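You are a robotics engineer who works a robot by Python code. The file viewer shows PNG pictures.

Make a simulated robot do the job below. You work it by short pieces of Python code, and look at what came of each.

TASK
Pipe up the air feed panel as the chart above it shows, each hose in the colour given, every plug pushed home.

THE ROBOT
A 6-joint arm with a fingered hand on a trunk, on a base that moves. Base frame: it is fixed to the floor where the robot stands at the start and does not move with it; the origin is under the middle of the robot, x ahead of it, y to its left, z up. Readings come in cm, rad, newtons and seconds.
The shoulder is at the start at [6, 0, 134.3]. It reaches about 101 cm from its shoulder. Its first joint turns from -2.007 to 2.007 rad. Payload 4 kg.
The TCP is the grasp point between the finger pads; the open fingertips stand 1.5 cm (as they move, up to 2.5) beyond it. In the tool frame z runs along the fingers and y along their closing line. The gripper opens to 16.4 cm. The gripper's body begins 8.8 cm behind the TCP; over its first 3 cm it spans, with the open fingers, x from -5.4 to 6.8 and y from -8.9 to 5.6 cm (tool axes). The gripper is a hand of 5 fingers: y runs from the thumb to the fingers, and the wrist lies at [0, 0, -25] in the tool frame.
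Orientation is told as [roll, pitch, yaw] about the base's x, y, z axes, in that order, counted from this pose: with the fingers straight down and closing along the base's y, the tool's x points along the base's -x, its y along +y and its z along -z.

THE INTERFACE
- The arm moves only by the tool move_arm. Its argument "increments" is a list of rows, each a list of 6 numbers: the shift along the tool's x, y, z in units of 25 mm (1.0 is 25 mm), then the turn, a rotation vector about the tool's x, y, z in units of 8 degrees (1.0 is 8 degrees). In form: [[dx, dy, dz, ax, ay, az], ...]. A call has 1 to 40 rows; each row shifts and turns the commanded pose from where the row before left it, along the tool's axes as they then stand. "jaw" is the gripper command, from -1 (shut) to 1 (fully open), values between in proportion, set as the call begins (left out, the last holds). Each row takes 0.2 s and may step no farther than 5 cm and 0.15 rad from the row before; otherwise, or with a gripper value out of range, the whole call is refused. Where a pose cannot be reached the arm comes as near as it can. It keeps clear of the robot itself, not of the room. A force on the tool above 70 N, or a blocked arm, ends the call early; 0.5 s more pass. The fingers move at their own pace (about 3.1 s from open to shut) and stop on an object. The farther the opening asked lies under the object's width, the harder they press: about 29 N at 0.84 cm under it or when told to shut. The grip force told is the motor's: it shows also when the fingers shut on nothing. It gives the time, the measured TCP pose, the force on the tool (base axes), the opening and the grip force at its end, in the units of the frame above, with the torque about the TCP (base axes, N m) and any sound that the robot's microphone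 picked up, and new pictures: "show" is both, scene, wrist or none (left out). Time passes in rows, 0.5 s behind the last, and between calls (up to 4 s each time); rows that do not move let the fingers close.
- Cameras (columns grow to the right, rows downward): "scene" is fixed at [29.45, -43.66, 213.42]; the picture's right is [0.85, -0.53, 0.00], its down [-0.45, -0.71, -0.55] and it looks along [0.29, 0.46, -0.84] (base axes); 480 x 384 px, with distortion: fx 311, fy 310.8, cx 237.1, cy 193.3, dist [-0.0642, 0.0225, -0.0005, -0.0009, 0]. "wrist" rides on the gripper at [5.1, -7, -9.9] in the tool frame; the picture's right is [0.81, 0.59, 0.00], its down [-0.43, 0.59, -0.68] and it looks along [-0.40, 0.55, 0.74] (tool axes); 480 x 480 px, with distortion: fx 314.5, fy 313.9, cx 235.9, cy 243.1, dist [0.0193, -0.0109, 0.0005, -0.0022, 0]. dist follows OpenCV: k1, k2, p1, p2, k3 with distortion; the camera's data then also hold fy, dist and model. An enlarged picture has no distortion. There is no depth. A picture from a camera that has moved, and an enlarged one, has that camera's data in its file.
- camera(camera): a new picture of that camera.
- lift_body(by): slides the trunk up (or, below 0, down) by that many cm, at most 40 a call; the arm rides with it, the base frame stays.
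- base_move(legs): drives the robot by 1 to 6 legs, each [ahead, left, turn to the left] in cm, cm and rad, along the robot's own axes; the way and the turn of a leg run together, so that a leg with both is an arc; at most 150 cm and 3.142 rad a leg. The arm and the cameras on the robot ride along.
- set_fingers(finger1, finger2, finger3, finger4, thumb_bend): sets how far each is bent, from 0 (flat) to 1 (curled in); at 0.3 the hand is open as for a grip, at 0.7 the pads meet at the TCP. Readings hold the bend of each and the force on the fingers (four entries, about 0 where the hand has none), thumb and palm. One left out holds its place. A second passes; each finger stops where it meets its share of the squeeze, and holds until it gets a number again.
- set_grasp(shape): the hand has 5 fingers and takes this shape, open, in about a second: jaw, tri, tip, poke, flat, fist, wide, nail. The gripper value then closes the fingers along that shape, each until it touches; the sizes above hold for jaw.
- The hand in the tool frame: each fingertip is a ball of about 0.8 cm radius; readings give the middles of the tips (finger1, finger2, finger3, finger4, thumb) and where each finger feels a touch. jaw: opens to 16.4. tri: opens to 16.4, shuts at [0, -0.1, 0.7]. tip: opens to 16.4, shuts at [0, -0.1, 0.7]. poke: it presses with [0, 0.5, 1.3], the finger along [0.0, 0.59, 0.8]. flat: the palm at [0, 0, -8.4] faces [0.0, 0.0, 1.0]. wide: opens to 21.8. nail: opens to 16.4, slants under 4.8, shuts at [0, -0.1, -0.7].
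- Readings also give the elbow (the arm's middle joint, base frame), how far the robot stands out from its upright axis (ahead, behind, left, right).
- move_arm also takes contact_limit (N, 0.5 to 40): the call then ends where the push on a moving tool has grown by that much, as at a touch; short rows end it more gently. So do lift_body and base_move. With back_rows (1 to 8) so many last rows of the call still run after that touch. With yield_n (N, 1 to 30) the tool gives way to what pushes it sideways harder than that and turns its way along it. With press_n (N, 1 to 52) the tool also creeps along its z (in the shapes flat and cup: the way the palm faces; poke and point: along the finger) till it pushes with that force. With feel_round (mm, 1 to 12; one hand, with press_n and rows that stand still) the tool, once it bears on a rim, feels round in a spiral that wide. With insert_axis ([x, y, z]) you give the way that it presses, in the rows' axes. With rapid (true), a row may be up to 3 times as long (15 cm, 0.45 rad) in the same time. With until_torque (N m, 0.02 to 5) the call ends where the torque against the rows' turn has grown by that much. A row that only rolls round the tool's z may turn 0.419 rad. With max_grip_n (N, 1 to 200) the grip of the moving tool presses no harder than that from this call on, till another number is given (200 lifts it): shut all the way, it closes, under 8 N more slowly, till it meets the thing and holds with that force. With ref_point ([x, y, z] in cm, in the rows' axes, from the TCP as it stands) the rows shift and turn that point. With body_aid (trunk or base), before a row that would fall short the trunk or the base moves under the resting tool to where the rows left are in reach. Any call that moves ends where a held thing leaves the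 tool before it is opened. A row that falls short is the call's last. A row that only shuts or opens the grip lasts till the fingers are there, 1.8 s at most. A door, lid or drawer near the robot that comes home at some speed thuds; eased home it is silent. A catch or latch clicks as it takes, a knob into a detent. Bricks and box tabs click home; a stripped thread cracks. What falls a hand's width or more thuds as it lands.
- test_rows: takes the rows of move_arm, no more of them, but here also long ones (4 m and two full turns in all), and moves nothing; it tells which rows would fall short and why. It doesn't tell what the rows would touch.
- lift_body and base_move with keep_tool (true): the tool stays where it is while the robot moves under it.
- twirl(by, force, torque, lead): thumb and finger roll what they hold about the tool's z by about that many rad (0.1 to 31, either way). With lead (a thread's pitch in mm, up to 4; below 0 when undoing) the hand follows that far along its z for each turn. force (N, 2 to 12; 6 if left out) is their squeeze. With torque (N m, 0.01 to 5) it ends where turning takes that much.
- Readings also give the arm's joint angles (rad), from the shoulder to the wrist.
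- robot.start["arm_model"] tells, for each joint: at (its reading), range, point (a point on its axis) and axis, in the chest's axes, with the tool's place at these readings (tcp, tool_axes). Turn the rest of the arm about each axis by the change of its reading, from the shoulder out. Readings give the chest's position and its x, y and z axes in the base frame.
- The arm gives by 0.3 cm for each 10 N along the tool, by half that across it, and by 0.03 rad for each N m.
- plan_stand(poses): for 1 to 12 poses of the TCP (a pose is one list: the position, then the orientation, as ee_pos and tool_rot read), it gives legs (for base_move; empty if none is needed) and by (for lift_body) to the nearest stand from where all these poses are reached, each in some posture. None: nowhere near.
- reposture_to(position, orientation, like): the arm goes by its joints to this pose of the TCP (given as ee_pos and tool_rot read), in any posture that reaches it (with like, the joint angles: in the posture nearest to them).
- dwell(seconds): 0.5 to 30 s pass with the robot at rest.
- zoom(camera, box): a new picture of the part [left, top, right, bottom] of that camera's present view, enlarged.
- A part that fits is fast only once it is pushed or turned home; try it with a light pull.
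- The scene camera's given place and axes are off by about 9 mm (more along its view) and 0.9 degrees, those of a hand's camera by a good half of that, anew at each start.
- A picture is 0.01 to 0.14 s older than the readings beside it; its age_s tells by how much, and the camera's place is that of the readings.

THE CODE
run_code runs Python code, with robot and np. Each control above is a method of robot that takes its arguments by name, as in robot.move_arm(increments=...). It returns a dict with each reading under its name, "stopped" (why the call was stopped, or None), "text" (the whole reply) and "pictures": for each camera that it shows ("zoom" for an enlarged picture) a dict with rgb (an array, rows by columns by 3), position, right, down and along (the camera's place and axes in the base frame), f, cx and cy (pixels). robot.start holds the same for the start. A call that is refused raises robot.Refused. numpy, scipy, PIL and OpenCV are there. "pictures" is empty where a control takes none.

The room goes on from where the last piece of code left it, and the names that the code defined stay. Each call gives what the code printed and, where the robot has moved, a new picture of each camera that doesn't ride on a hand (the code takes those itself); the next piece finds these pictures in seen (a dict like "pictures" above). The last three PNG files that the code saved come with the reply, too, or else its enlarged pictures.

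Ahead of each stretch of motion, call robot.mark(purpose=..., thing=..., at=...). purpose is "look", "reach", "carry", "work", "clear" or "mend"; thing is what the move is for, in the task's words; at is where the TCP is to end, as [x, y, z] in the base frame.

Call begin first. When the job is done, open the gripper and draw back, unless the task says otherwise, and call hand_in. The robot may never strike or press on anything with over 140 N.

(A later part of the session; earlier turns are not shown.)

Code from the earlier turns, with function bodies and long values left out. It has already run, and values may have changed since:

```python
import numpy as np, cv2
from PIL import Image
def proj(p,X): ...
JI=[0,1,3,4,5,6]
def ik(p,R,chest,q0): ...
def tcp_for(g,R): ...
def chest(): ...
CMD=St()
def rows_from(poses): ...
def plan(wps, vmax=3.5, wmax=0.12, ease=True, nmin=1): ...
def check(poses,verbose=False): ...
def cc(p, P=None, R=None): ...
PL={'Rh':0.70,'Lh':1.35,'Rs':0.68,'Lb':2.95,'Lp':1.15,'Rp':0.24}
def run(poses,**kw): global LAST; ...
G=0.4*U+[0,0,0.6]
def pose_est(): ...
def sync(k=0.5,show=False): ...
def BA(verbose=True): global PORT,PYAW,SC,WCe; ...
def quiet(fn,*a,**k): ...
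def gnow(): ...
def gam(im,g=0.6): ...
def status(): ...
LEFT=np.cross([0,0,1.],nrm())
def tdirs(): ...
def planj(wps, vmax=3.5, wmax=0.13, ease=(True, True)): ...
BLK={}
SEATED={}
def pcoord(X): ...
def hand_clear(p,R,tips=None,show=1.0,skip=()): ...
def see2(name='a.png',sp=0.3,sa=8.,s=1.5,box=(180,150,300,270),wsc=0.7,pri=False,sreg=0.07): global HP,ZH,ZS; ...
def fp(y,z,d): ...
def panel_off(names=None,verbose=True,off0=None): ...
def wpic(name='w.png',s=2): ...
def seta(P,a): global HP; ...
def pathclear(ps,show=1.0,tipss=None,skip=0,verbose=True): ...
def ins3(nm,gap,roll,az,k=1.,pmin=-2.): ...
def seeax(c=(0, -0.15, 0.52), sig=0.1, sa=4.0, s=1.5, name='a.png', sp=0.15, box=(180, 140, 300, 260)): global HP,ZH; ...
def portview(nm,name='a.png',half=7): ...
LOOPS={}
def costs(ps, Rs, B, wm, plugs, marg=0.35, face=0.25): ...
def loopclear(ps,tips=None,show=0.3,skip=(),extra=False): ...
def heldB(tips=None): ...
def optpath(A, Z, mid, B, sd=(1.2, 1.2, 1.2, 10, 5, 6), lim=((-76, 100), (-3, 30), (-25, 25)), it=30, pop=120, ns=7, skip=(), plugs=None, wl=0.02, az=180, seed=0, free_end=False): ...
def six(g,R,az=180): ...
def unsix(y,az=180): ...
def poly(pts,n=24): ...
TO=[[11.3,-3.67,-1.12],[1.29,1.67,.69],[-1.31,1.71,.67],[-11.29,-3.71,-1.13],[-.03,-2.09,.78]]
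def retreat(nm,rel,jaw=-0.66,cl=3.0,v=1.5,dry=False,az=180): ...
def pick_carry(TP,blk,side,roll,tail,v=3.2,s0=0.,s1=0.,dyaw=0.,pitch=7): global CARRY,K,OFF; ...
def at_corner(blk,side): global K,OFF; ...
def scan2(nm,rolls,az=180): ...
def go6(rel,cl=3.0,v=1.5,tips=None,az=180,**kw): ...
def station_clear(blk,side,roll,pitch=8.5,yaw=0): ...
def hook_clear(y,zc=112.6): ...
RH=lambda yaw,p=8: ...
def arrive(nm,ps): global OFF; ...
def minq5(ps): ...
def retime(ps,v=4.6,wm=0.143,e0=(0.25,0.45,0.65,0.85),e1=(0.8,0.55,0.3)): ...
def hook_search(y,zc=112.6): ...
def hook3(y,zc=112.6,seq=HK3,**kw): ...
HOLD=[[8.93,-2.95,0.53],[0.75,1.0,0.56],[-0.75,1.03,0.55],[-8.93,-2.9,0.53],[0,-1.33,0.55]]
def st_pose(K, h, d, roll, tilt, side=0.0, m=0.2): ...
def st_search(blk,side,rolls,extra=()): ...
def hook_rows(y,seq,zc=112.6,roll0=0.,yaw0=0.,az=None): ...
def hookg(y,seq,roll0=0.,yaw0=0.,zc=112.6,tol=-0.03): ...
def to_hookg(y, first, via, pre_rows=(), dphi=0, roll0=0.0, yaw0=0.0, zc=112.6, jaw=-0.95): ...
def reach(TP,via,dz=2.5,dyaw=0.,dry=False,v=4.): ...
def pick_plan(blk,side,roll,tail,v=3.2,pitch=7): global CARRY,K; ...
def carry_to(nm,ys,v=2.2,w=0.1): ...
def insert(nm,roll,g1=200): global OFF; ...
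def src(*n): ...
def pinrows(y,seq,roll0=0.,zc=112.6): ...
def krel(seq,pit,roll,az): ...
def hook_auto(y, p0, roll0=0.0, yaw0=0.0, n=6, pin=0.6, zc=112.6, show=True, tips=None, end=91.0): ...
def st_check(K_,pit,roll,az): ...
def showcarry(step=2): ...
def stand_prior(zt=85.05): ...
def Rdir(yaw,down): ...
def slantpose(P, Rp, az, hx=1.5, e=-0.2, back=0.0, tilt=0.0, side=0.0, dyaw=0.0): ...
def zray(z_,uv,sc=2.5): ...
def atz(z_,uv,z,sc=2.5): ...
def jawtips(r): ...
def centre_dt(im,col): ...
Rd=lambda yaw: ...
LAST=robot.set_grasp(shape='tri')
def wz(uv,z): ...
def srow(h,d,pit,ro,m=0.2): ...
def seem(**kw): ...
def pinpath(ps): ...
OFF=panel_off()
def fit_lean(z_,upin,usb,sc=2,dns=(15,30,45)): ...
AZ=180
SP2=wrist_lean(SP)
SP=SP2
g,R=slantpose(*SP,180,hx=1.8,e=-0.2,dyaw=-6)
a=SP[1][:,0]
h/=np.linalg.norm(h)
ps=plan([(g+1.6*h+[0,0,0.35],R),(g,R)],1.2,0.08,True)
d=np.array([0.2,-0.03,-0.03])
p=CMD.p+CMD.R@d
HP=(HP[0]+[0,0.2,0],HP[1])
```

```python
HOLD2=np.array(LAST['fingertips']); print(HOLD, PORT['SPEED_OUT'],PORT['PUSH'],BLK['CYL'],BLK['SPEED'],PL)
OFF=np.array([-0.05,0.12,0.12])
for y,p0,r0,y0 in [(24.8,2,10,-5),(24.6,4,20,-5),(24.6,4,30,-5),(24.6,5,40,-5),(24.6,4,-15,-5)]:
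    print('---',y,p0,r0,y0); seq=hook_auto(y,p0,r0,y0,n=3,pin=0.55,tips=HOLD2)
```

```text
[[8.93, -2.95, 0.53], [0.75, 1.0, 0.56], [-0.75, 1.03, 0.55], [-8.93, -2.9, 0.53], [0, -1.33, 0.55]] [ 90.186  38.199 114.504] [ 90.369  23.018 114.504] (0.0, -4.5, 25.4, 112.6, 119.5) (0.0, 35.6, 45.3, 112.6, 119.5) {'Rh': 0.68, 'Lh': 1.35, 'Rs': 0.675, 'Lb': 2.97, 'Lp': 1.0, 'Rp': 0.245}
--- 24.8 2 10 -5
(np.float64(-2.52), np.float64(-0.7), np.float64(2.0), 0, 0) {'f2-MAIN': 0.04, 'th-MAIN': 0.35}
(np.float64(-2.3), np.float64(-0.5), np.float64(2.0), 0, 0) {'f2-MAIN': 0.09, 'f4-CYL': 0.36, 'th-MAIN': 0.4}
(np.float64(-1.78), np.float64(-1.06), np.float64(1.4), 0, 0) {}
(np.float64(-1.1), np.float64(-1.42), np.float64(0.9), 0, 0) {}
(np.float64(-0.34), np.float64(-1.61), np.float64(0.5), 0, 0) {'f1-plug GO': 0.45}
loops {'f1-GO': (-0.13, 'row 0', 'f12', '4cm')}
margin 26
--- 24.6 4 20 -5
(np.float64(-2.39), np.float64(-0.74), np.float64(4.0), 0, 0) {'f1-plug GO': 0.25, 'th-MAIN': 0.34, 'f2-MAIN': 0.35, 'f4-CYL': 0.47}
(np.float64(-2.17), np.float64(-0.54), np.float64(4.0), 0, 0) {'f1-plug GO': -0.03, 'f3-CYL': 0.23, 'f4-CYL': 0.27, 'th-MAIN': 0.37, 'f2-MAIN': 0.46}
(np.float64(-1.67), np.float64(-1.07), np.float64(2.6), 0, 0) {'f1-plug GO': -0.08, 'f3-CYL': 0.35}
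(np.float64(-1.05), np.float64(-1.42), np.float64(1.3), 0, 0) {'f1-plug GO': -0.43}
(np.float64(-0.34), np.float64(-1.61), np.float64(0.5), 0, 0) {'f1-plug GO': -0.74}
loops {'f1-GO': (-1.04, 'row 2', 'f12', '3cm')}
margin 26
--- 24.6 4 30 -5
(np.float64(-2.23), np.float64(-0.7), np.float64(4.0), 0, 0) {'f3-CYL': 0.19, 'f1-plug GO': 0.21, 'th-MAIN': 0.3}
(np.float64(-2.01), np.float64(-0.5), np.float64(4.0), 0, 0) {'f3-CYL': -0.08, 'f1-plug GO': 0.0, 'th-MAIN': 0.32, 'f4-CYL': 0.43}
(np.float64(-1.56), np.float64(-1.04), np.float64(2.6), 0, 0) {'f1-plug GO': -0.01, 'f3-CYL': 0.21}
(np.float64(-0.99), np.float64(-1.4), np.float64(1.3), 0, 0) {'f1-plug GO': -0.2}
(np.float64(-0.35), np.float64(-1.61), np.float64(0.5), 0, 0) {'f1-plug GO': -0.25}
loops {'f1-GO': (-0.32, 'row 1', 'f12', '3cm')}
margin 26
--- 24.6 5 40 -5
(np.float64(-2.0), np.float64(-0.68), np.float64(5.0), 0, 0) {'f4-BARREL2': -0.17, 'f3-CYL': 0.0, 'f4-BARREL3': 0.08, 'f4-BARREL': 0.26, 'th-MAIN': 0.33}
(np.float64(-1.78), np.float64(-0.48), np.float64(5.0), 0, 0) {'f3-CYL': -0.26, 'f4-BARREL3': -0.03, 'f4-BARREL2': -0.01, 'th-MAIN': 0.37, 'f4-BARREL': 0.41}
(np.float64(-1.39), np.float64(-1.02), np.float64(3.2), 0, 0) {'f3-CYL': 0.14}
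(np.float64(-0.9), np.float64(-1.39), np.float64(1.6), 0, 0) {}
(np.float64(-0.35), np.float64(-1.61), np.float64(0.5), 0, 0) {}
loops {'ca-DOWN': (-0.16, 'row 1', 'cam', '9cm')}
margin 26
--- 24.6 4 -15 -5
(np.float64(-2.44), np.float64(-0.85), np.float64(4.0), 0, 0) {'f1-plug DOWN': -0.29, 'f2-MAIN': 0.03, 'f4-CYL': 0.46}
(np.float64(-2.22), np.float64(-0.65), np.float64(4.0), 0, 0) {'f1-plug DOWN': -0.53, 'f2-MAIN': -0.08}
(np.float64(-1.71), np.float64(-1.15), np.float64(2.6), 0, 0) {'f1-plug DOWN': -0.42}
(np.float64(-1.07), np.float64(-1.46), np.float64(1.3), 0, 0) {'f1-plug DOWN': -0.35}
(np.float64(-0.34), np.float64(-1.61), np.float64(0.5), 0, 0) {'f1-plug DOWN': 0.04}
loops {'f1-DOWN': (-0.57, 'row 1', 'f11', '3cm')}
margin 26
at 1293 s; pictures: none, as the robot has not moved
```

```python
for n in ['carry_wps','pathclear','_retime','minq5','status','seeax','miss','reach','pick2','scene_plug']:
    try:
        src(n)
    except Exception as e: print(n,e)
print(LOOPS.keys(), LAST['fingertips'])
for k,X in LOOPS.items(): print(k,X.min(0).round(1),X.max(0).round(1))
```

```text
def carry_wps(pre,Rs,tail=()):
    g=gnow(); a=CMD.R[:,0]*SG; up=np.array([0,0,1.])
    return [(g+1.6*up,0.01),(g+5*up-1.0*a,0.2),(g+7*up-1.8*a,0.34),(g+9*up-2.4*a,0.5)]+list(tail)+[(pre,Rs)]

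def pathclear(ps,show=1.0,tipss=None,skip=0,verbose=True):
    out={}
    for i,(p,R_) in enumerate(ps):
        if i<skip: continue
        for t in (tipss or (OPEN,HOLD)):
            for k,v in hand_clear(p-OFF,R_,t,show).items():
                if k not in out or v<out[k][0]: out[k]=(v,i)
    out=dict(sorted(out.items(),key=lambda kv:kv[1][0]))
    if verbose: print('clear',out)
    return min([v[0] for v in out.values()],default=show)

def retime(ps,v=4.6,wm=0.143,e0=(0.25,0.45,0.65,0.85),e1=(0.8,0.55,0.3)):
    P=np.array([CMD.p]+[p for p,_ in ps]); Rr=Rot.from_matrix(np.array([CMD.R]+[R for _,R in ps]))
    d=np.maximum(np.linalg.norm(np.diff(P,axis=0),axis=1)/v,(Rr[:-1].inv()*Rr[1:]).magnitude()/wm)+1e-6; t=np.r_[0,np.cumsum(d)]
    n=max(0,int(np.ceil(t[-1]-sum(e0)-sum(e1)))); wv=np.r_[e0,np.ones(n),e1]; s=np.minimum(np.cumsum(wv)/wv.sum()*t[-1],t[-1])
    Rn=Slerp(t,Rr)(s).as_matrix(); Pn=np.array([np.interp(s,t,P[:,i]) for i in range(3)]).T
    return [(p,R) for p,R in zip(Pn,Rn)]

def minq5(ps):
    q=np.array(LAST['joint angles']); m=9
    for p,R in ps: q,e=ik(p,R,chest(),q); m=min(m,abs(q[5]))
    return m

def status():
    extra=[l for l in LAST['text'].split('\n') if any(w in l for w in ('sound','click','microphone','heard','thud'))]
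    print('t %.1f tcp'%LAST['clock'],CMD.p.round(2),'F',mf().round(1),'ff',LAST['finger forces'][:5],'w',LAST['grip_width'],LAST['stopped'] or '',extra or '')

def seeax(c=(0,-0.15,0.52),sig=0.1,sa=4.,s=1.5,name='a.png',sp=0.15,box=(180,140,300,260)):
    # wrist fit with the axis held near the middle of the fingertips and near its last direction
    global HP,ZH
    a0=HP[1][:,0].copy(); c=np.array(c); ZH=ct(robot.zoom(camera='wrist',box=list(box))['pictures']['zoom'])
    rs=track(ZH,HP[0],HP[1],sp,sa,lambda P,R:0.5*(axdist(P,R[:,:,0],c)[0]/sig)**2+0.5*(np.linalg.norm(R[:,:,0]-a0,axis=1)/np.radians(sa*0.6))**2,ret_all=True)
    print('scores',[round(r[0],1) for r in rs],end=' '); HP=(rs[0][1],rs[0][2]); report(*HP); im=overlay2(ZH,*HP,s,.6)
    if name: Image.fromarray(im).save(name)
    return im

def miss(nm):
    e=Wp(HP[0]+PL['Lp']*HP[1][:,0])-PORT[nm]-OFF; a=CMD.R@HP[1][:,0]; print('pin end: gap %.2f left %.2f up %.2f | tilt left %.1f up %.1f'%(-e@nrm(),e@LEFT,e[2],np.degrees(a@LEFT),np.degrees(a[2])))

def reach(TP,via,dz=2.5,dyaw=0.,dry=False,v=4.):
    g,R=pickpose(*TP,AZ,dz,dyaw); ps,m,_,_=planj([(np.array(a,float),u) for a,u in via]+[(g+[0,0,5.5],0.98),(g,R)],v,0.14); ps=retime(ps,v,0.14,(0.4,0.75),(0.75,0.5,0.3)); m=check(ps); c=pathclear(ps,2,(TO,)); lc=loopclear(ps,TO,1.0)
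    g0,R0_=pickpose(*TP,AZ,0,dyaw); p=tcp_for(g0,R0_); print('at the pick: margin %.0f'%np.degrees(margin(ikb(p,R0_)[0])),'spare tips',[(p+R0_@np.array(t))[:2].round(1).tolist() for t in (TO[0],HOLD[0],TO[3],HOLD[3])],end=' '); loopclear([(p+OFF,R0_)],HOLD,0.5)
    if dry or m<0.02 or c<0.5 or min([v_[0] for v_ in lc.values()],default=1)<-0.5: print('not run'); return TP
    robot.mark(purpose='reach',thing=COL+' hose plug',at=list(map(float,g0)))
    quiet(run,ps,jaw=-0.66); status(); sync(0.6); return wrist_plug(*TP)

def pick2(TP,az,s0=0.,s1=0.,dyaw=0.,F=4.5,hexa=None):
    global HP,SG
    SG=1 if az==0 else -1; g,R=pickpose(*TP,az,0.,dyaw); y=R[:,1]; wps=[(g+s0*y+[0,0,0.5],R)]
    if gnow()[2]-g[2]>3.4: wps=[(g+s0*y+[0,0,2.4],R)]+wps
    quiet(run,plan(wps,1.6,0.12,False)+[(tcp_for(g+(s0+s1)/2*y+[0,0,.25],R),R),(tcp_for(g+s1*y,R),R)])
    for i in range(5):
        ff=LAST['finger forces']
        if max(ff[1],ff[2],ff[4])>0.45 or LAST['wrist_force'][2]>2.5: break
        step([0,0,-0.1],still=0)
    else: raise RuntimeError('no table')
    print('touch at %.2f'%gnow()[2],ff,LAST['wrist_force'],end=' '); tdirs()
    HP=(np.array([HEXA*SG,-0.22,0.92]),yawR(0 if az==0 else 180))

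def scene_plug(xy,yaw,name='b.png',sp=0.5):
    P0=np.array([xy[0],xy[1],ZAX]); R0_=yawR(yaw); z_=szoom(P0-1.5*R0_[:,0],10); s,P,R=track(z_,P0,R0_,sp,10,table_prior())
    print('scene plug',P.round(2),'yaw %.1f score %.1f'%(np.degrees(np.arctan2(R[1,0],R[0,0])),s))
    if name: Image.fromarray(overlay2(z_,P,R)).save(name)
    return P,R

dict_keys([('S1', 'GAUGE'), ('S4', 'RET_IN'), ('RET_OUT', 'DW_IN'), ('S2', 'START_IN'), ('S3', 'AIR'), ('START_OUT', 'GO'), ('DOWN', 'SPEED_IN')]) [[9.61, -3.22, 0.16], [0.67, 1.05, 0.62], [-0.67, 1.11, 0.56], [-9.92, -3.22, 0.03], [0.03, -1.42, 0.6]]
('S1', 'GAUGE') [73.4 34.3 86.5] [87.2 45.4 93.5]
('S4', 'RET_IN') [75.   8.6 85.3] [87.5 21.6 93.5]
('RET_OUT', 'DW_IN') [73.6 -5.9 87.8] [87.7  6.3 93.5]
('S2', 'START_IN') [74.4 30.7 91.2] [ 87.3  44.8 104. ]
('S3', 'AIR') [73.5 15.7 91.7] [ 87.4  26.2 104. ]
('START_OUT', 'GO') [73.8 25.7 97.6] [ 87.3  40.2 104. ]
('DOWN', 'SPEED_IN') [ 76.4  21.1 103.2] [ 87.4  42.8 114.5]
at 1293 s; pictures: none, as the robot has not moved
```

```python
YH=24.8; pe,Re=hook_rows(YH,[(-2.4,-2.2,2,0,0)],112.6,10,-5)[0]; ge=pe+Re@G; print(ge)
W=[((64.4,34,87.9),0.0),((62.4,34,90.6),0.04),((62.5,33,96),0.2),((64,30,102),0.48),((66,27,107),0.78),((70,25.2,110),0.97)]
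ps,m,c1,c2=planj([(np.array(a,float),u) for a,u in W]+[(np.array([78,24.9,110.5]),0.995),(ge,Re)],3.0,0.14); ps=retime(ps,3.0,0.14); m=check(ps); c=pathclear(ps,1.0,(HOLD2,),skip=2); loopclear(ps,HOLD2,0.8)
print(robot.test_rows(increments=rows_from(ps)[:40])['text'],len(ps))
for p,R in ps[::2]:
    b=p+R@(HP[0]-3*HP[1][:,0]); print((p+R@G).round(1),'plug',(R@HP[1][:,0]).round(2),'z',R[:,2].round(2),'dist %.1f'%np.linalg.norm(b-[87.2,38.2,114.5]))
```

```text
[ 88.093  24.894 110.32 ]
rows 38 margin 7 end q [  2.  47. 101.   3. -55. -82.] table 1.1 12.7 face 4.0 1.1
rows 36 margin 7 deg, max dq 0.19, min|q5| 1, end q [  2.  47. 101.   3. -55. -82.]
clear {}
loops {'f1-DOWN': (-0.91, 'row 33', 'f12', '8cm'), 'f1-GO': (0.08, 'row 35', 'f12', '5cm'), 'f1-S1': (0.11, 'row 0', 'f10', '13cm')}
every row is in reach
fingertips at the last pose, as now bent (base frame): [[87.2, 23.8, 100.2], [88.2, 26.3, 109.8], [88.2, 26.1, 111.2], [87.4, 20.3, 119.5], [88.0, 23.8, 110.0]] 36
[65.2 34.  86.8] plug [-0.83  0.14 -0.54] z [ 0.  0. -1.] dist 34.1
[63.7 34.  88.7] plug [-0.83  0.13 -0.55] z [ 0.01  0.   -1.  ] dist 33.7
[62.4 33.9 91.8] plug [-0.78 -0.04 -0.63] z [ 0.1   0.01 -0.99] dist 32.4
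[62.4 33.4 94.5] plug [-0.66 -0.24 -0.71] z [ 0.22  0.02 -0.98] dist 30.8
[62.5 32.8 96.6] plug [-0.49 -0.42 -0.76] z [ 0.34  0.03 -0.94] dist 29.8
[62.9 32.  98.5] plug [-0.28 -0.58 -0.76] z [ 0.45  0.03 -0.89] dist 28.9
[ 63.3  31.1 100.1] plug [-0.06 -0.71 -0.7 ] z [ 0.55  0.02 -0.83] dist 28.2
[ 63.9  30.2 101.6] plug [ 0.17 -0.8  -0.58] z [ 0.65  0.01 -0.76] dist 27.7
[ 64.3  29.4 103. ] plug [ 0.37 -0.84 -0.4 ] z [ 0.73  0.   -0.68] dist 27.2
[ 64.7  28.6 104.3] plug [ 0.52 -0.83 -0.18] z [ 0.81 -0.01 -0.59] dist 26.9
[ 65.2  27.9 105.5] plug [ 0.63 -0.78  0.06] z [ 0.87 -0.03 -0.49] dist 26.6
[ 65.8  27.1 106.8] plug [ 0.68 -0.67  0.3 ] z [ 0.92 -0.04 -0.39] dist 26.1
[ 66.7  26.4 107.9] plug [ 0.68 -0.52  0.51] z [ 0.96 -0.06 -0.28] dist 25.5
[ 67.9  25.7 109.1] plug [ 0.64 -0.34  0.69] z [ 0.98 -0.07 -0.16] dist 24.6
[ 71.5  25.1 110.2] plug [ 0.58 -0.17  0.79] z [ 0.99 -0.08 -0.07] dist 21.9
[ 77.4  24.9 110.5] plug [ 0.57 -0.13  0.81] z [ 1.   -0.08 -0.04] dist 17.9
[ 83.3  24.9 110.5] plug [ 0.56 -0.12  0.82] z [ 1.   -0.08 -0.04] dist 15.1
[ 87.2  24.9 110.4] plug [ 0.56 -0.12  0.82] z [ 1.   -0.08 -0.03] dist 14.3
at 1293 s; pictures: scene
```

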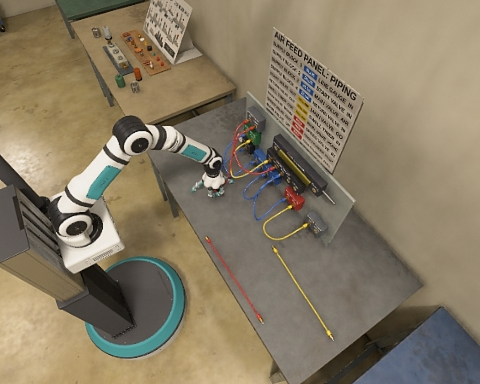

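```python
Zs=six(ge,Re,180); A=np.array([72,26,113.5,5,8,-5.]); B=heldB(HOLD2)
M=optpath(A,Zs,[[80,25.5,114.5,8,5,-5],[85.5,25,113.5,10,3,-5],[87,24.9,111.3,10,2,-5]],B,az=180,it=40)
print(Zs.round(1)); print(M.round(1))
Y=[A]+list(M)+[Zs]; p0,R0s=CMD.p.copy(),CMD.R.copy(); g_,R_=unsix(A,180); CMD.p,CMD.R=tcp_for(g_,R_),R_
try: ps2=plan([unsix(y,180) for y in Y[1:]],2.2,0.1,True)
finally: CMD.p,CMD.R=p0,R0s
pathclear(ps2,1.0,(HOLD2,)); loopclear(ps2,HOLD2,0.8)
print(LOOPS[('DOWN','SPEED_IN')].round(1)[::3])
```

```text
cost 0.58
[ 88.1  24.9 110.3  10.    2.   -5. ]
[[ 77.   25.9 114.2   5.9   6.3  -5.2]
 [ 82.   25.9 114.6   8.    4.3  -5.3]
 [ 86.6  25.2 112.7   7.1   2.8  -4.9]]
clear {}
loops {'f1-GO': (0.08, 'row 10', 'f12', '5cm'), 'f1-DOWN': (0.14, 'row 10', 'f12', '7cm')}
[[ 87.4  21.1 104. ]
 [ 82.9  22.1 103.5]
 [ 79.2  24.8 103.2]
 [ 76.9  28.8 103.7]
 [ 76.4  33.1 105.3]
 [ 77.3  36.9 107.7]
 [ 79.5  39.9 110.6]
 [ 82.8  41.9 113.1]
 [ 87.1  42.8 114.5]]
at 1293 s; pictures: none, as the robot has not moved
```

```python
W=[((64.4,34,87.9),0.0),((62.6,34,90.6),0.04),((63.0,33,96),0.2),((65,30.5,102),0.46),((68,28,108),0.76)]
g_,R_=unsix(np.array([73,26.2,113,5,9,-5.]),180)
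ps1,m,c1,c2=planj([(np.array(a,float),u) for a,u in W]+[(g_,R_)],3.0,0.14,ease=(False,False))
p0,R0s=CMD.p.copy(),CMD.R.copy(); CMD.p,CMD.R=ps1[-1]
try: ps2=plan([unsix(y,180) for y in list(M)+[Zs]],2.2,0.1,False)
finally: CMD.p,CMD.R=p0,R0s
ps=retime(ps1+ps2,2.8,0.143); m=check(ps); c=pathclear(ps,1.0,(HOLD2,),skip=2); loopclear(ps,HOLD2,0.8); print(len(ps),robot.test_rows(increments=rows_from(ps)[:40])['text'])
q=np.array(LAST['joint angles']); out=[]
for p,R in ps: q,e=ik(p,R,chest(),q); out.append(np.degrees(q[JI]).round(0))
print(np.array(out)[6:28])
```

```text
rows 29 margin 12 end q [  1.  25. 131.   4. -57. -87.] table 2.6 15.9 face 13.7 15.9
rows 36 margin 12 deg, max dq 0.15, min|q5| 2, end q [  2.  47. 101.   3. -55. -82.]
clear {}
loops {'f1-GO': (0.08, 'row 35', 'f12', '5cm'), 'f1-S1': (0.09, 'row 0', 'f10', '13cm'), 'f1-DOWN': (0.14, 'row 35', 'f12', '7cm')}
36 every row is in reach
fingertips at the last pose, as now bent (base frame): [[87.2, 23.8, 100.2], [88.2, 26.3, 109.8], [88.2, 26.1, 111.2], [87.4, 20.3, 119.5], [88.0, 23.8, 110.1]]
[[ -4.  31. 113.   0.  23.  79.]
 [ -4.  28. 116.   1.  20.  71.]
 [ -4.  26. 118.   1.  16.  63.]
 [ -3.  24. 120.   1.  13.  55.]
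 [ -3.  23. 122.   1.   9.  47.]
 [ -2.  21. 124.   1.   6.  40.]
 [ -2.  20. 126.   1.   2.  32.]
 [ -2.  19. 127.   2.  -2.  23.]
 [ -1.  18. 129.   2.  -5.  16.]
 [ -1.  17. 130.   2.  -9.   8.]
 [ -1.  17. 131.   2. -13.   0.]
 [ -1.  17. 132.   2. -17.  -8.]
 [ -0.  16. 133.   3. -21. -15.]
 [ -0.  17. 134.   3. -25. -23.]
 [ -0.  17. 135.   3. -29. -31.]
 [  0.  17. 135.   3. -33. -38.]
 [  0.  18. 135.   3. -37. -46.]
 [  0.  19. 135.   3. -41. -53.]
 [  1.  20. 134.   3. -45. -61.]
 [  1.  21. 134.   4. -48. -68.]
 [  1.  23. 133.   4. -52. -76.]
 [  1.  24. 131.   4. -55. -84.]]
at 1293 s; pictures: scene
```

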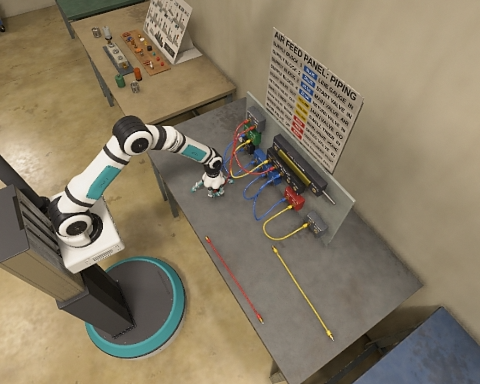

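```python
robot.mark(purpose='carry',thing='red hose plug to the panel',at=list(map(float,ps[-1][0])))
quiet(run,ps); status(); tdirs(); sync(0.5); OFF=panel_off(); see2(sp=0.3,sa=12); portview('PUSH','b.png',half=18)
```

```text
t 1300.3 tcp [ 87.49  25.14 110.38] F [-0.1  0.1 -0.2] ff [0.0, 3.0, 3.2, 0.0, 5.0] w 1.26  
    f2 [0.67 1.05 0.62]>[-0.34 -0.5  -0.2 ] | f3 [-0.67  1.11  0.56]>[ 0.19 -0.52  0.19] | th [ 0.03 -1.42  0.6 ]>[-0.01  0.59 -0.15]
no rings seen
scores [44.4, 44.3] sreg [-0.1  -0.04] P [-1.54 -0.07  1.66] a [-0.783  0.059  0.619] phi 38.4 e -0.12 hexahead 1.88 | f2(n0.55 d1.37 F3.0) f3(n-0.33 d1.30 F3.2) th(n0.14 d1.24 F5.0)
at 1300 s; pictures: scene, a.png, b.png
```

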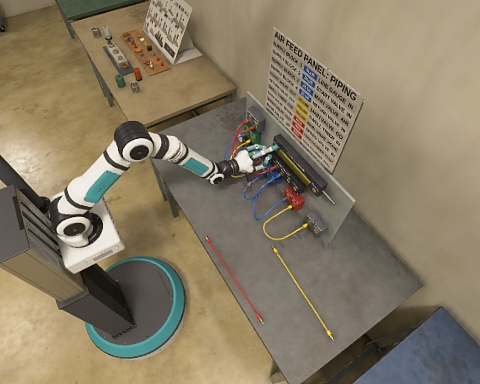

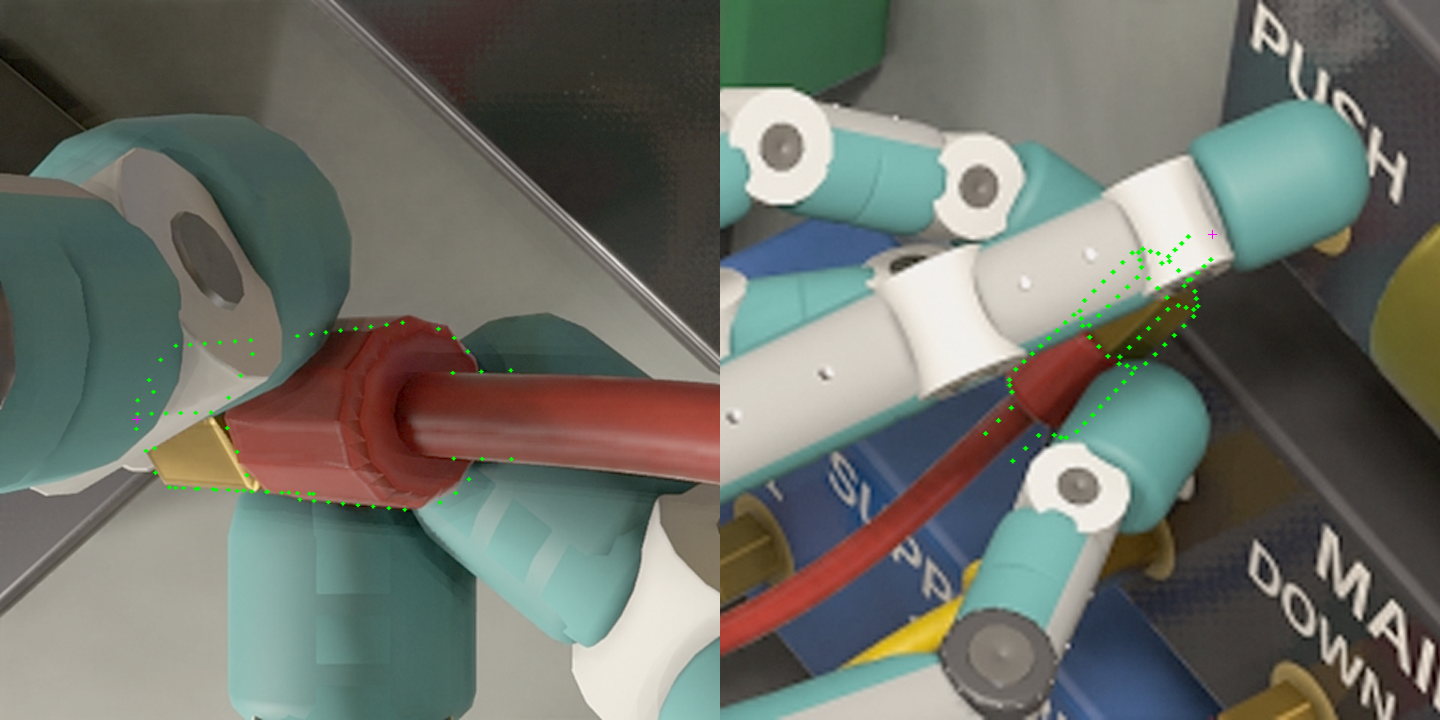

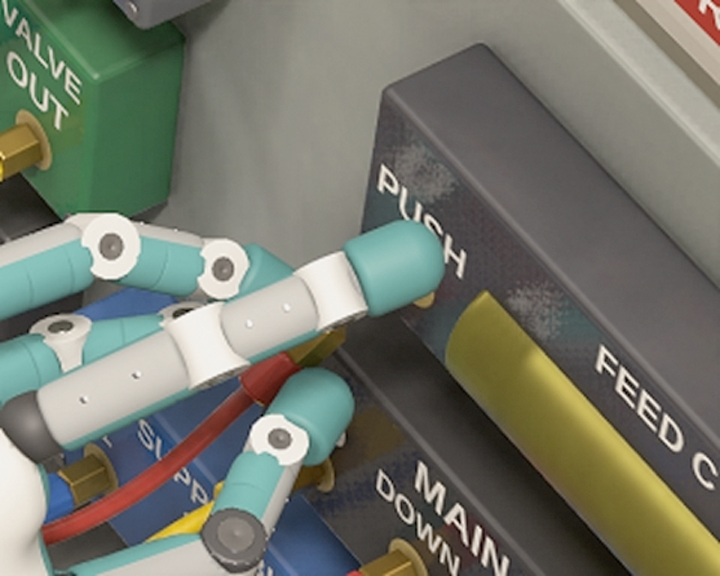

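```python
pc=cc(robot.zoom(camera='wrist',box=[100,60,400,360])['pictures']['zoom'])
im=np.ascontiguousarray(cv2.resize(gam(pc['rgb']) if False else (255*(pc['rgb']/255.)**0.6).astype(np.uint8),None,fx=2,fy=2,interpolation=cv2.INTER_CUBIC))
print(BLK['MAIN'],OFF,pc['rgb'].shape)
def dl(a,b,col,n=30):
    for s in np.linspace(0,1,n):
        uv=proj(pc,np.array(a)*(1-s)+np.array(b)*s)[0]; cv2.circle(im,(int(uv[0]*2+.5),int(uv[1]*2+.5)),1,col,-1)
for nm in ('CYL','MAIN'):
    x0,y0,y1,z0,z1=BLK[nm]
    dl(fp(y1-6,z0,0),fp(y1,z0,0),(0,255,0)); dl(fp(y1,z0,0),fp(y1,z1,0),(0,255,0)); dl(fp(y1-6,z1,0),fp(y1,z1,0),(0,255,0))
Image.fromarray(im).save('a.png'); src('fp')
```

```text
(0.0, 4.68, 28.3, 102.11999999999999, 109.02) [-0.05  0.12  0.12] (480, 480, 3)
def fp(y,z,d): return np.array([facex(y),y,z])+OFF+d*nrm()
at 1300 s; pictures: a.png
```

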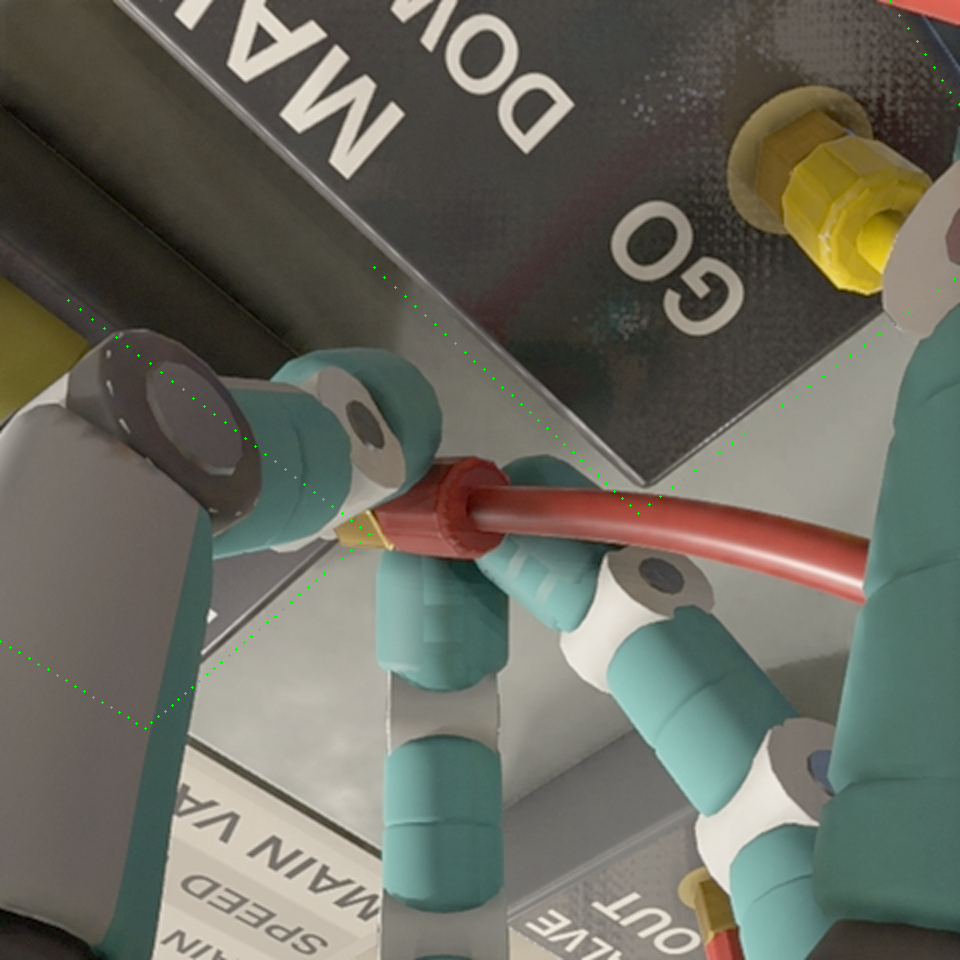

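```python
S_=dict(SEATED); SEATED.clear()
try: o=panel_off(['GO','DOWN','SPEED_OUT','S3','S2'])
finally: SEATED.update(S_)
print(o, pose_est()-CMD.p)
pc0=cc(robot.camera(camera='wrist')['pictures']['wrist'])
ims=[]
for nm in ('GO','DOWN','SPEED_OUT'):
    uv=np.clip(proj(pc0,PORT[nm]+OFF)[0],40,440).astype(int); z_=cc(robot.zoom(camera='wrist',box=[int(uv[0]-40),int(uv[1]-40),int(uv[0]+40),int(uv[1]+40)])['pictures']['zoom'])
    im=np.ascontiguousarray((255*(z_['rgb']/255.)**0.7).astype(np.uint8))
    for off,col in ((OFF,(0,255,0)),(o,(255,0,255))):
        for t in np.linspace(0,2*np.pi,40):
            u=proj(z_,PORT[nm]+off+0.95*(np.cos(t)*LEFT+np.sin(t)*np.array([0,0,1.])))[0]; cv2.circle(im,(int(u[0]+.5),int(u[1]+.5)),1,col,-1)
    ims.append(im)
Image.fromarray(np.hstack(ims)).save('a.png')
```

```text
GO [-0.01 -0.17  0.05] 71% => off [ 0.01 -0.14  0.05] sd [0.19 0.1  0.07]
[ 0.013 -0.139  0.054] [[-0.047  0.014 -0.005]
 [ 0.098 -0.045  0.063]
 [ 0.077 -0.3    0.292]]
at 1300 s; pictures: a.png
```

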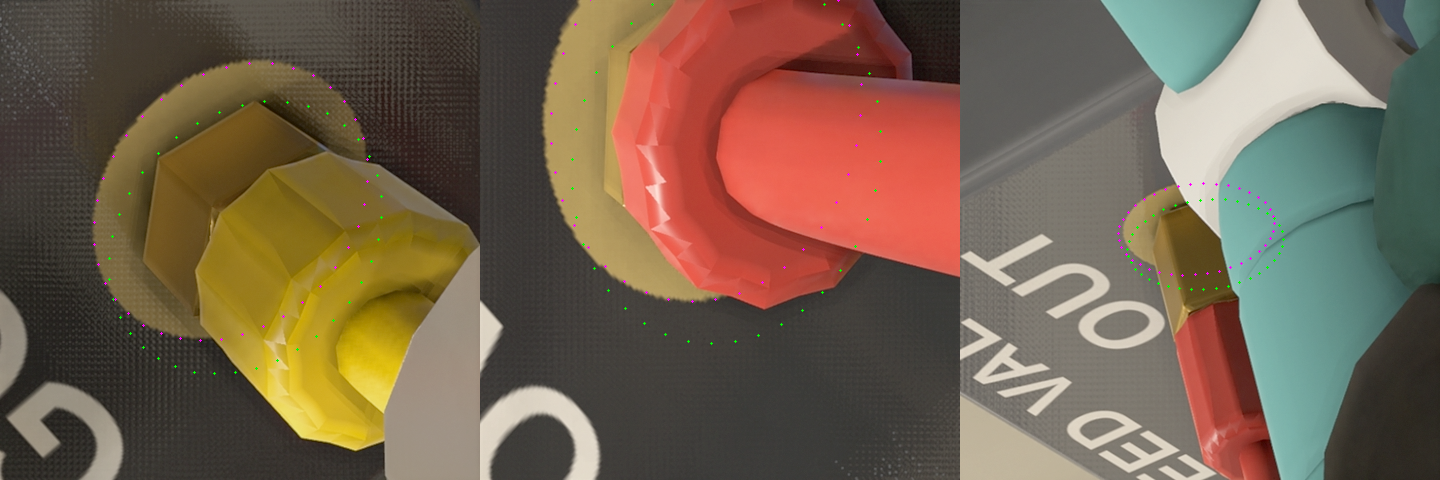

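```python
OFF=np.array([0.04,-0.14,0.05]); seeax(c=(0,-0.15,0.42),sig=0.08,sa=5,sp=0.2)
YH=24.85; seq=hook_auto(YH,2,10,-5,n=6,pin=0.6,tips=HOLD2); seq=[tuple(map(float,s)) for s in seq]
P,Rp=HP; pe=P+(PL['Lp']-0.245)*Rp[:,0]
for (p,R),s in zip(hook_rows(YH,seq[:2],112.6,10,-5),seq): print(s,(pcoord(p-OFF+R@pe)[0]).round(2),(pcoord(p-OFF+R@P)[0]).round(2))
print('now',pcoord(gnow()-OFF),pcoord(CMD.p-OFF+CMD.R@pe))
```

```text
scores [32.4, 32.4, 32.2] P [-1.58  0.05  1.81] a [-0.766  0.089  0.637] phi 39.8 e -0.09 hexahead 2.01 | f2(n0.52 d1.33 F3.0) f3(n-0.38 d1.25 F3.2) th(n0.10 d1.29 F5.0)
(np.float64(-2.54), np.float64(-1.31), np.float64(2.0), 0, 0) {}
(np.float64(-2.32), np.float64(-1.11), np.float64(2.0), 0, 0) {'f2-MAIN': 0.48}
(np.float64(-2.06), np.float64(-1.39), np.float64(1.7), 0, 0) {}
(np.float64(-1.76), np.float64(-1.63), np.float64(1.4), 0, 0) {}
(np.float64(-1.43), np.float64(-1.83), np.float64(1.1), 0, 0) {}
(np.float64(-1.08), np.float64(-1.97), np.float64(0.9), 0, 0) {}
(np.float64(-0.71), np.float64(-2.08), np.float64(0.6), 0, 0) {}
(np.float64(-0.33), np.float64(-2.2), np.float64(0.5), 0, 0) {}
loops {'f1-GO': (-0.09, 'row 0', 'f12', '5cm')}
margin 25
(-2.54, -1.31, 2.0, 0.0, 0.0) [  0.42  24.64 112.18] [ -0.07  24.71 111.61]
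(-2.32, -1.11, 2.0, 0.0, 0.0) [  0.62  24.64 112.4 ] [  0.13  24.71 111.83]
now [[ -2.251  25.023 110.289]] [[ -0.519  24.828 112.405]]
at 1300 s; pictures: a.png
```

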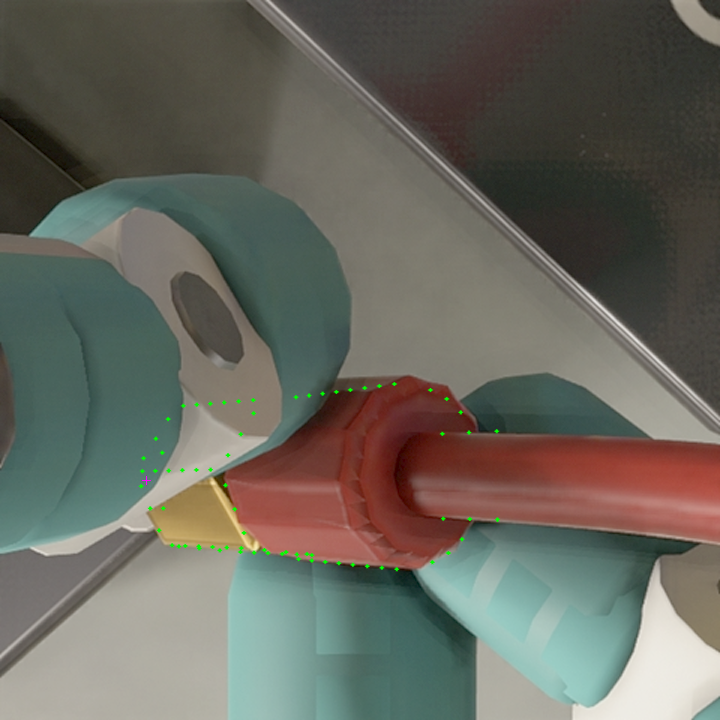

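```python
seta([-1.5,-0.1,1.58],[-0.775,0.07,0.628]); seq=hook_auto(YH,2,10,-5,n=6,pin=0.68,tips=HOLD2); seq=[tuple(map(float,s)) for s in seq]
seq=[(seq[0][0]-0.05,-1.8,2.,0.,0.)]+seq
robot.mark(purpose='work',thing='red hose plug: straighten in the fingers under the block edge',at=list(map(float,fp(YH,112.2,-2.0))))
H0=HOLD; HOLD=HOLD2.tolist()
try: im=hookg(YH,seq,roll0=10,yaw0=-5)
finally: HOLD=H0
portview('PUSH','b.png',half=14)
```

```text
(np.float64(-2.48), np.float64(-0.99), np.float64(2.0), 0, 0) {'f2-MAIN': 0.28}
(np.float64(-2.26), np.float64(-0.79), np.float64(2.0), 0, 0) {'f2-MAIN': 0.3}
(np.float64(-2.0), np.float64(-1.06), np.float64(1.7), 0, 0) {}
(np.float64(-1.72), np.float64(-1.29), np.float64(1.4), 0, 0) {}
(np.float64(-1.4), np.float64(-1.47), np.float64(1.1), 0, 0) {}
(np.float64(-1.06), np.float64(-1.64), np.float64(0.9), 0, 0) {}
(np.float64(-0.7), np.float64(-1.8), np.float64(0.6), 0, 0) {}
(np.float64(-0.33), np.float64(-1.91), np.float64(0.5), 0, 0) {'f1-plug GO': 0.46}
loops {'f1-GO': (-0.12, 'row 0', 'f12', '4cm')}
margin 26
clear {'f2-MAIN': (0.28, 1)}
t 1302.6 tcp [ 87.87  24.93 112.36] F [-0.7  0.1 -1.3] ff [0.0, 1.6, 1.6, 0.0, 1.8] w 1.04  
    f2 [0.7  0.72 0.48]>[-0.66 -0.16  0.17] | f3 [-0.7   0.9   0.59]>[ 0.29 -0.3  -0.12] | th [ 0.02 -0.96  0.37]>[-0.07  0.24  0.11]
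scores [19.0, 15.5, 14.7] P [-0.18 -0.2   1.72] a [0.022 0.09  0.996] phi 91.2 e -0.22 hexahead 1.25 | f2(n0.91 d1.37 F1.6) f3(n-0.49 d1.29 F1.6) th(n0.23 d0.68 F1.8)
at 1305 s; pictures: scene, a.png, b.png
```

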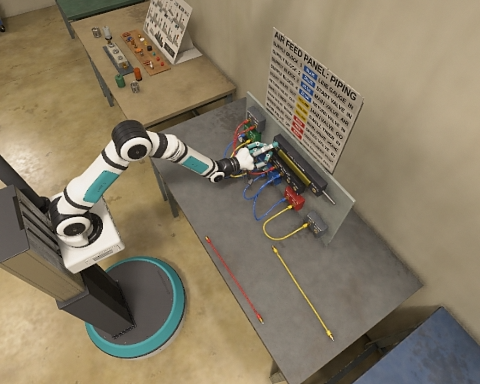

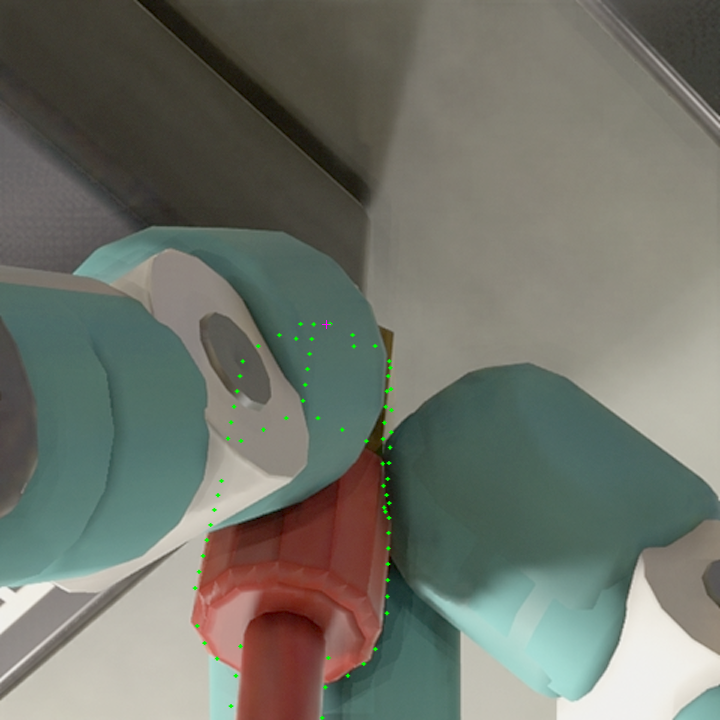

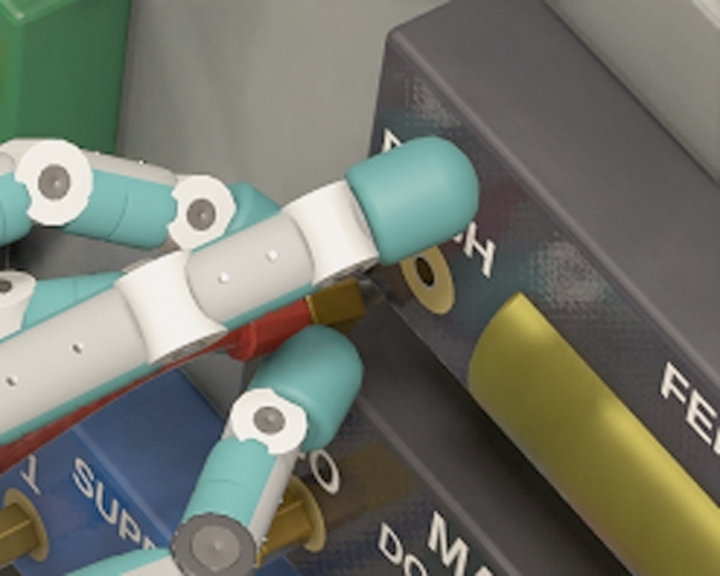

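```python
quiet(run,hook_rows(YH,[(-.36,-1.91,.5,0,0)]*2,112.6,10,-5),max_grip_n=16); status(); tdirs()
seta([-0.05,-0.05,2.1],[-0.0,0.03,1]); see2(sp=0.2,sa=6)
```

```text
t 1309.8 tcp [ 87.87  24.93 112.33] F [ 0.7 -0.8 -0.8] ff [0.1, 2.9, 7.6, 0.0, 9.4] w 0.82  
    f2 [0.53 0.59 0.54]>[-0.56 -0.34  0.07] | f3 [-0.79  0.83  0.62]>[ 0.15 -0.23  0.01] | th [-0.03 -1.17  0.62]>[-0.21  0.44  0.  ]
scores [35.3, 34.5] sreg [-0.08 -0.05] P [-0.22 -0.    2.16] a [0.189 0.137 0.972] phi 101.0 e -0.44 hexahead 1.53 | f2(n1.05 d1.31 F2.9) f3(n-0.26 d1.08 F7.6) th(n0.48 d1.07 F9.4)
at 1310 s; pictures: scene, a.png
```

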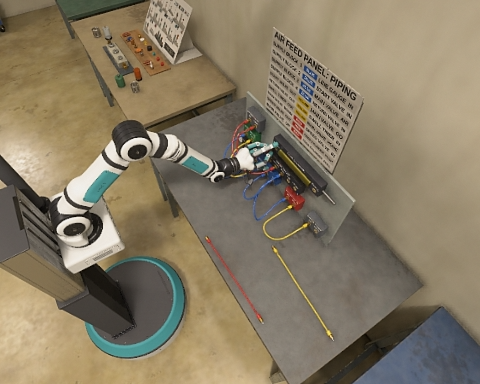

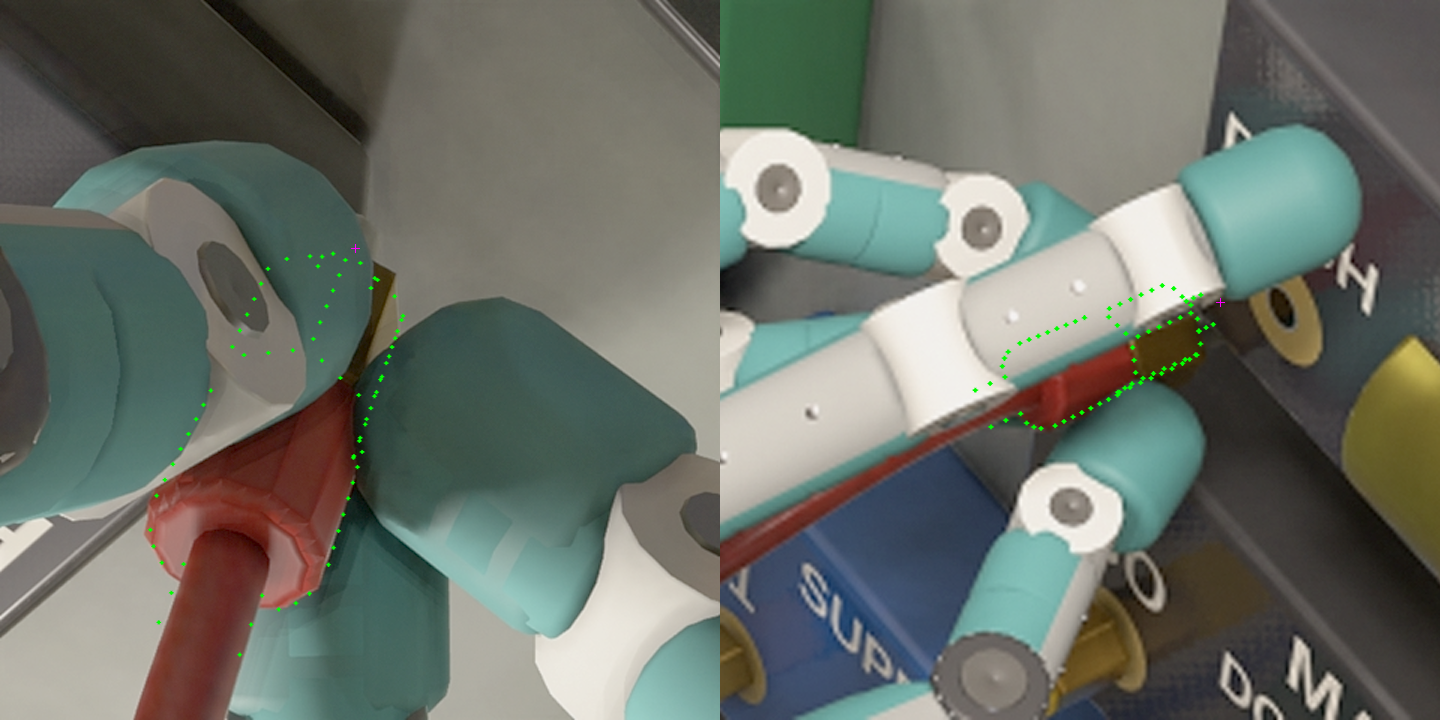

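```python
see2(sp=0.1,sa=4); print(LAST['fingertips']); scan2('PUSH',[-30,-15,0,15,30,40,50,60,70,80],180)
for r_ in (0,30,50,70): print(r_, six(*ins3('PUSH',1.0,r_,180,1),180).round(1))
```

```text
scores [37.1, 35.2] sreg [-0.07 -0.04] P [-0.21  0.02  2.17] a [0.203 0.139 0.969] phi 101.8 e -0.45 hexahead 1.53 | f2(n1.06 d1.30 F2.9) f3(n-0.25 d1.05 F7.6) th(n0.49 d1.10 F9.4)
[[9.81, -3.17, 0.2], [0.53, 0.59, 0.54], [-0.79, 0.83, 0.62], [-9.09, -2.91, 0.35], [-0.03, -1.17, 0.62]]
-30 [   6.   45.   99.   -7.  -57. -116.] m24 {} loops {}
-15 [   5.   45.   99.   -1.  -57. -105.] m24 {'f1-plug AIR': 0.12} loops {}
0 [  3.  45.  99.   5. -57. -93.] m24 {'f1-plug DOWN': -0.53} loops {'f1-DOWN': (-0.16, 'row 0', 'f10', '0cm')}
15 [  1.  45.  99.  10. -57. -81.] m24 {'f1-plug DOWN': 0.22, 'f1-MAIN': 0.8} loops {}
30 [  0.  46.  99.  14. -57. -68.] m24 {'f1-plug GO': -0.89, 'f1-MAIN': 0.2} loops {'f1-GO': (-0.21, 'row 0', 'f10', '0cm')}
40 [ -0.  46.  98.  15. -57. -59.] m24 {'f1-MAIN': -0.23, 'f1-plug GO': 0.2} loops {'ca-DOWN': (-0.14, 'row 0', 'cam', '9cm')}
50 [ -0.  45.  98.  16. -56. -50.] m25 {'f1-MAIN': -0.16} loops {'ca-DOWN': (-1.18, 'row 0', 'cam', '11cm')}
60 [ -0.  44.  99.  17. -53. -41.] m28 {} loops {'ca-DOWN': (-0.93, 'row 0', 'cam', '13cm')}
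70 [ -0.  42.  99.  17. -49. -31.] m32 {} loops {'ca-DOWN': (-0.24, 'row 0', 'cam', '14cm')}
80 [  0.  41.  99.  17. -46. -21.] m35 {} loops {}
0 [ 86.9  22.8 114.5   0.   -2.   -7.9]
30 [ 86.9  23.1 114.3  30.   -2.  -12.7]
50 [ 86.9  23.2 114.2  50.   -1.4 -14. ]
70 [ 86.9  23.3 114.4  70.    3.5 -13.6]
at 1314 s; pictures: a.png
```

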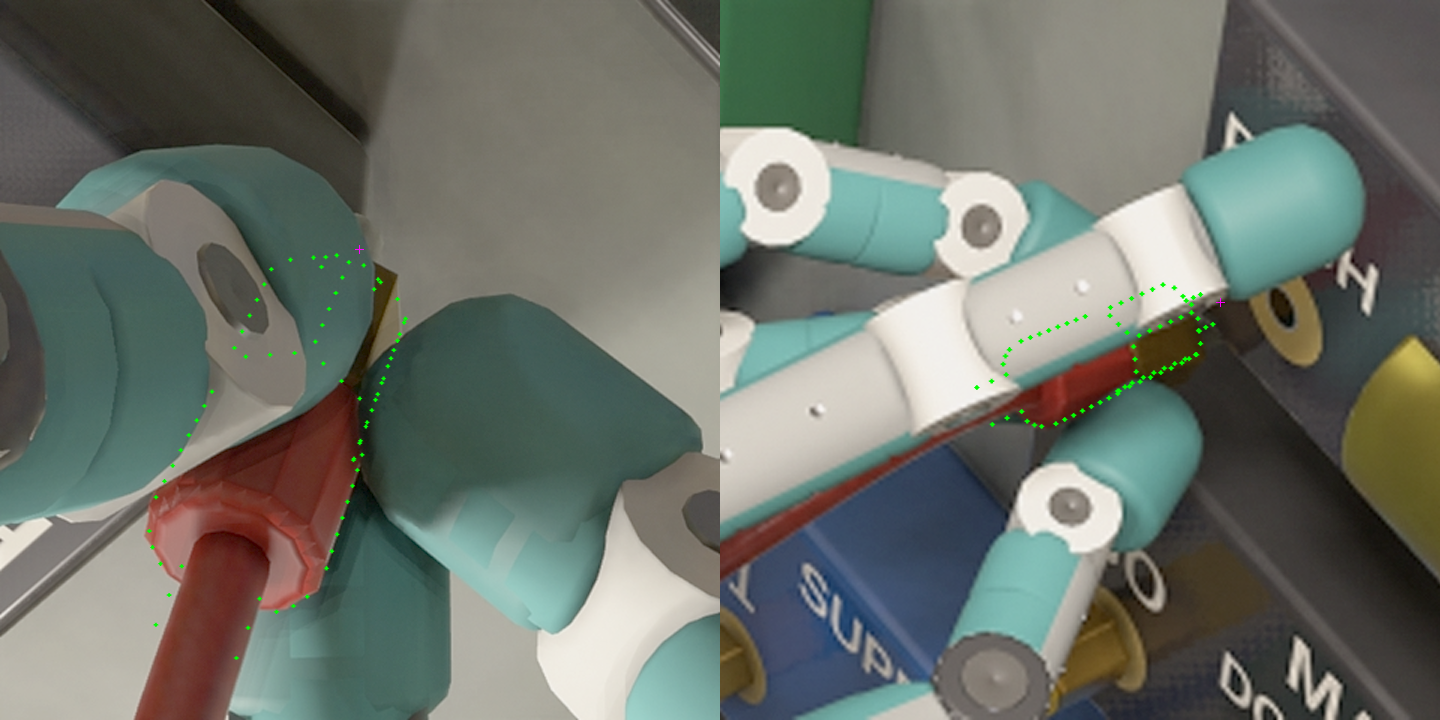

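```python
NM='PUSH'; ROLL=75; Zs=six(*ins3(NM,1.0,ROLL,AZ,1),AZ); A0=six(gnow(),CMD.R,AZ); A=A0+[-1.3,0,-0.05,0,0,0]
M=optpath(A,Zs,[A*0.6+Zs*0.4+[-1,0,2.5,0,3,0],A*0.25+Zs*0.75+[-1,0,2,0,3,0]],heldB(),az=AZ); print(A0.round(1),M.round(1),Zs.round(1))
ps,ok=carry_to(NM,[A]+list(M)+[Zs]); print(ok); wpic('b.png'); portview('PUSH','a.png',half=25)
```

```text
cost 0.29
[ 88.5  24.7 112.3  10.    0.5  -5. ] [[ 86.8  23.  115.3  23.8   3.3  -7.5]
 [ 86.8  23.1 115.2  49.8   4.3 -10.2]] [ 86.9  23.3 114.4  75.    4.7 -13.3]
rows 15 margin 25 deg, max dq 0.08, min|q5| 49, end q [  0.  39. 104.  17. -49. -25.]
clear {'f1-plug GO': (0.17, 4)}
loops {'ca-DOWN': (0.06, 'row 14', 'cam', '16cm'), 'f1-GO': (0.18, 'row 1', 'f11', '4cm')}
True
at 1316 s; pictures: b.png, a.png
```

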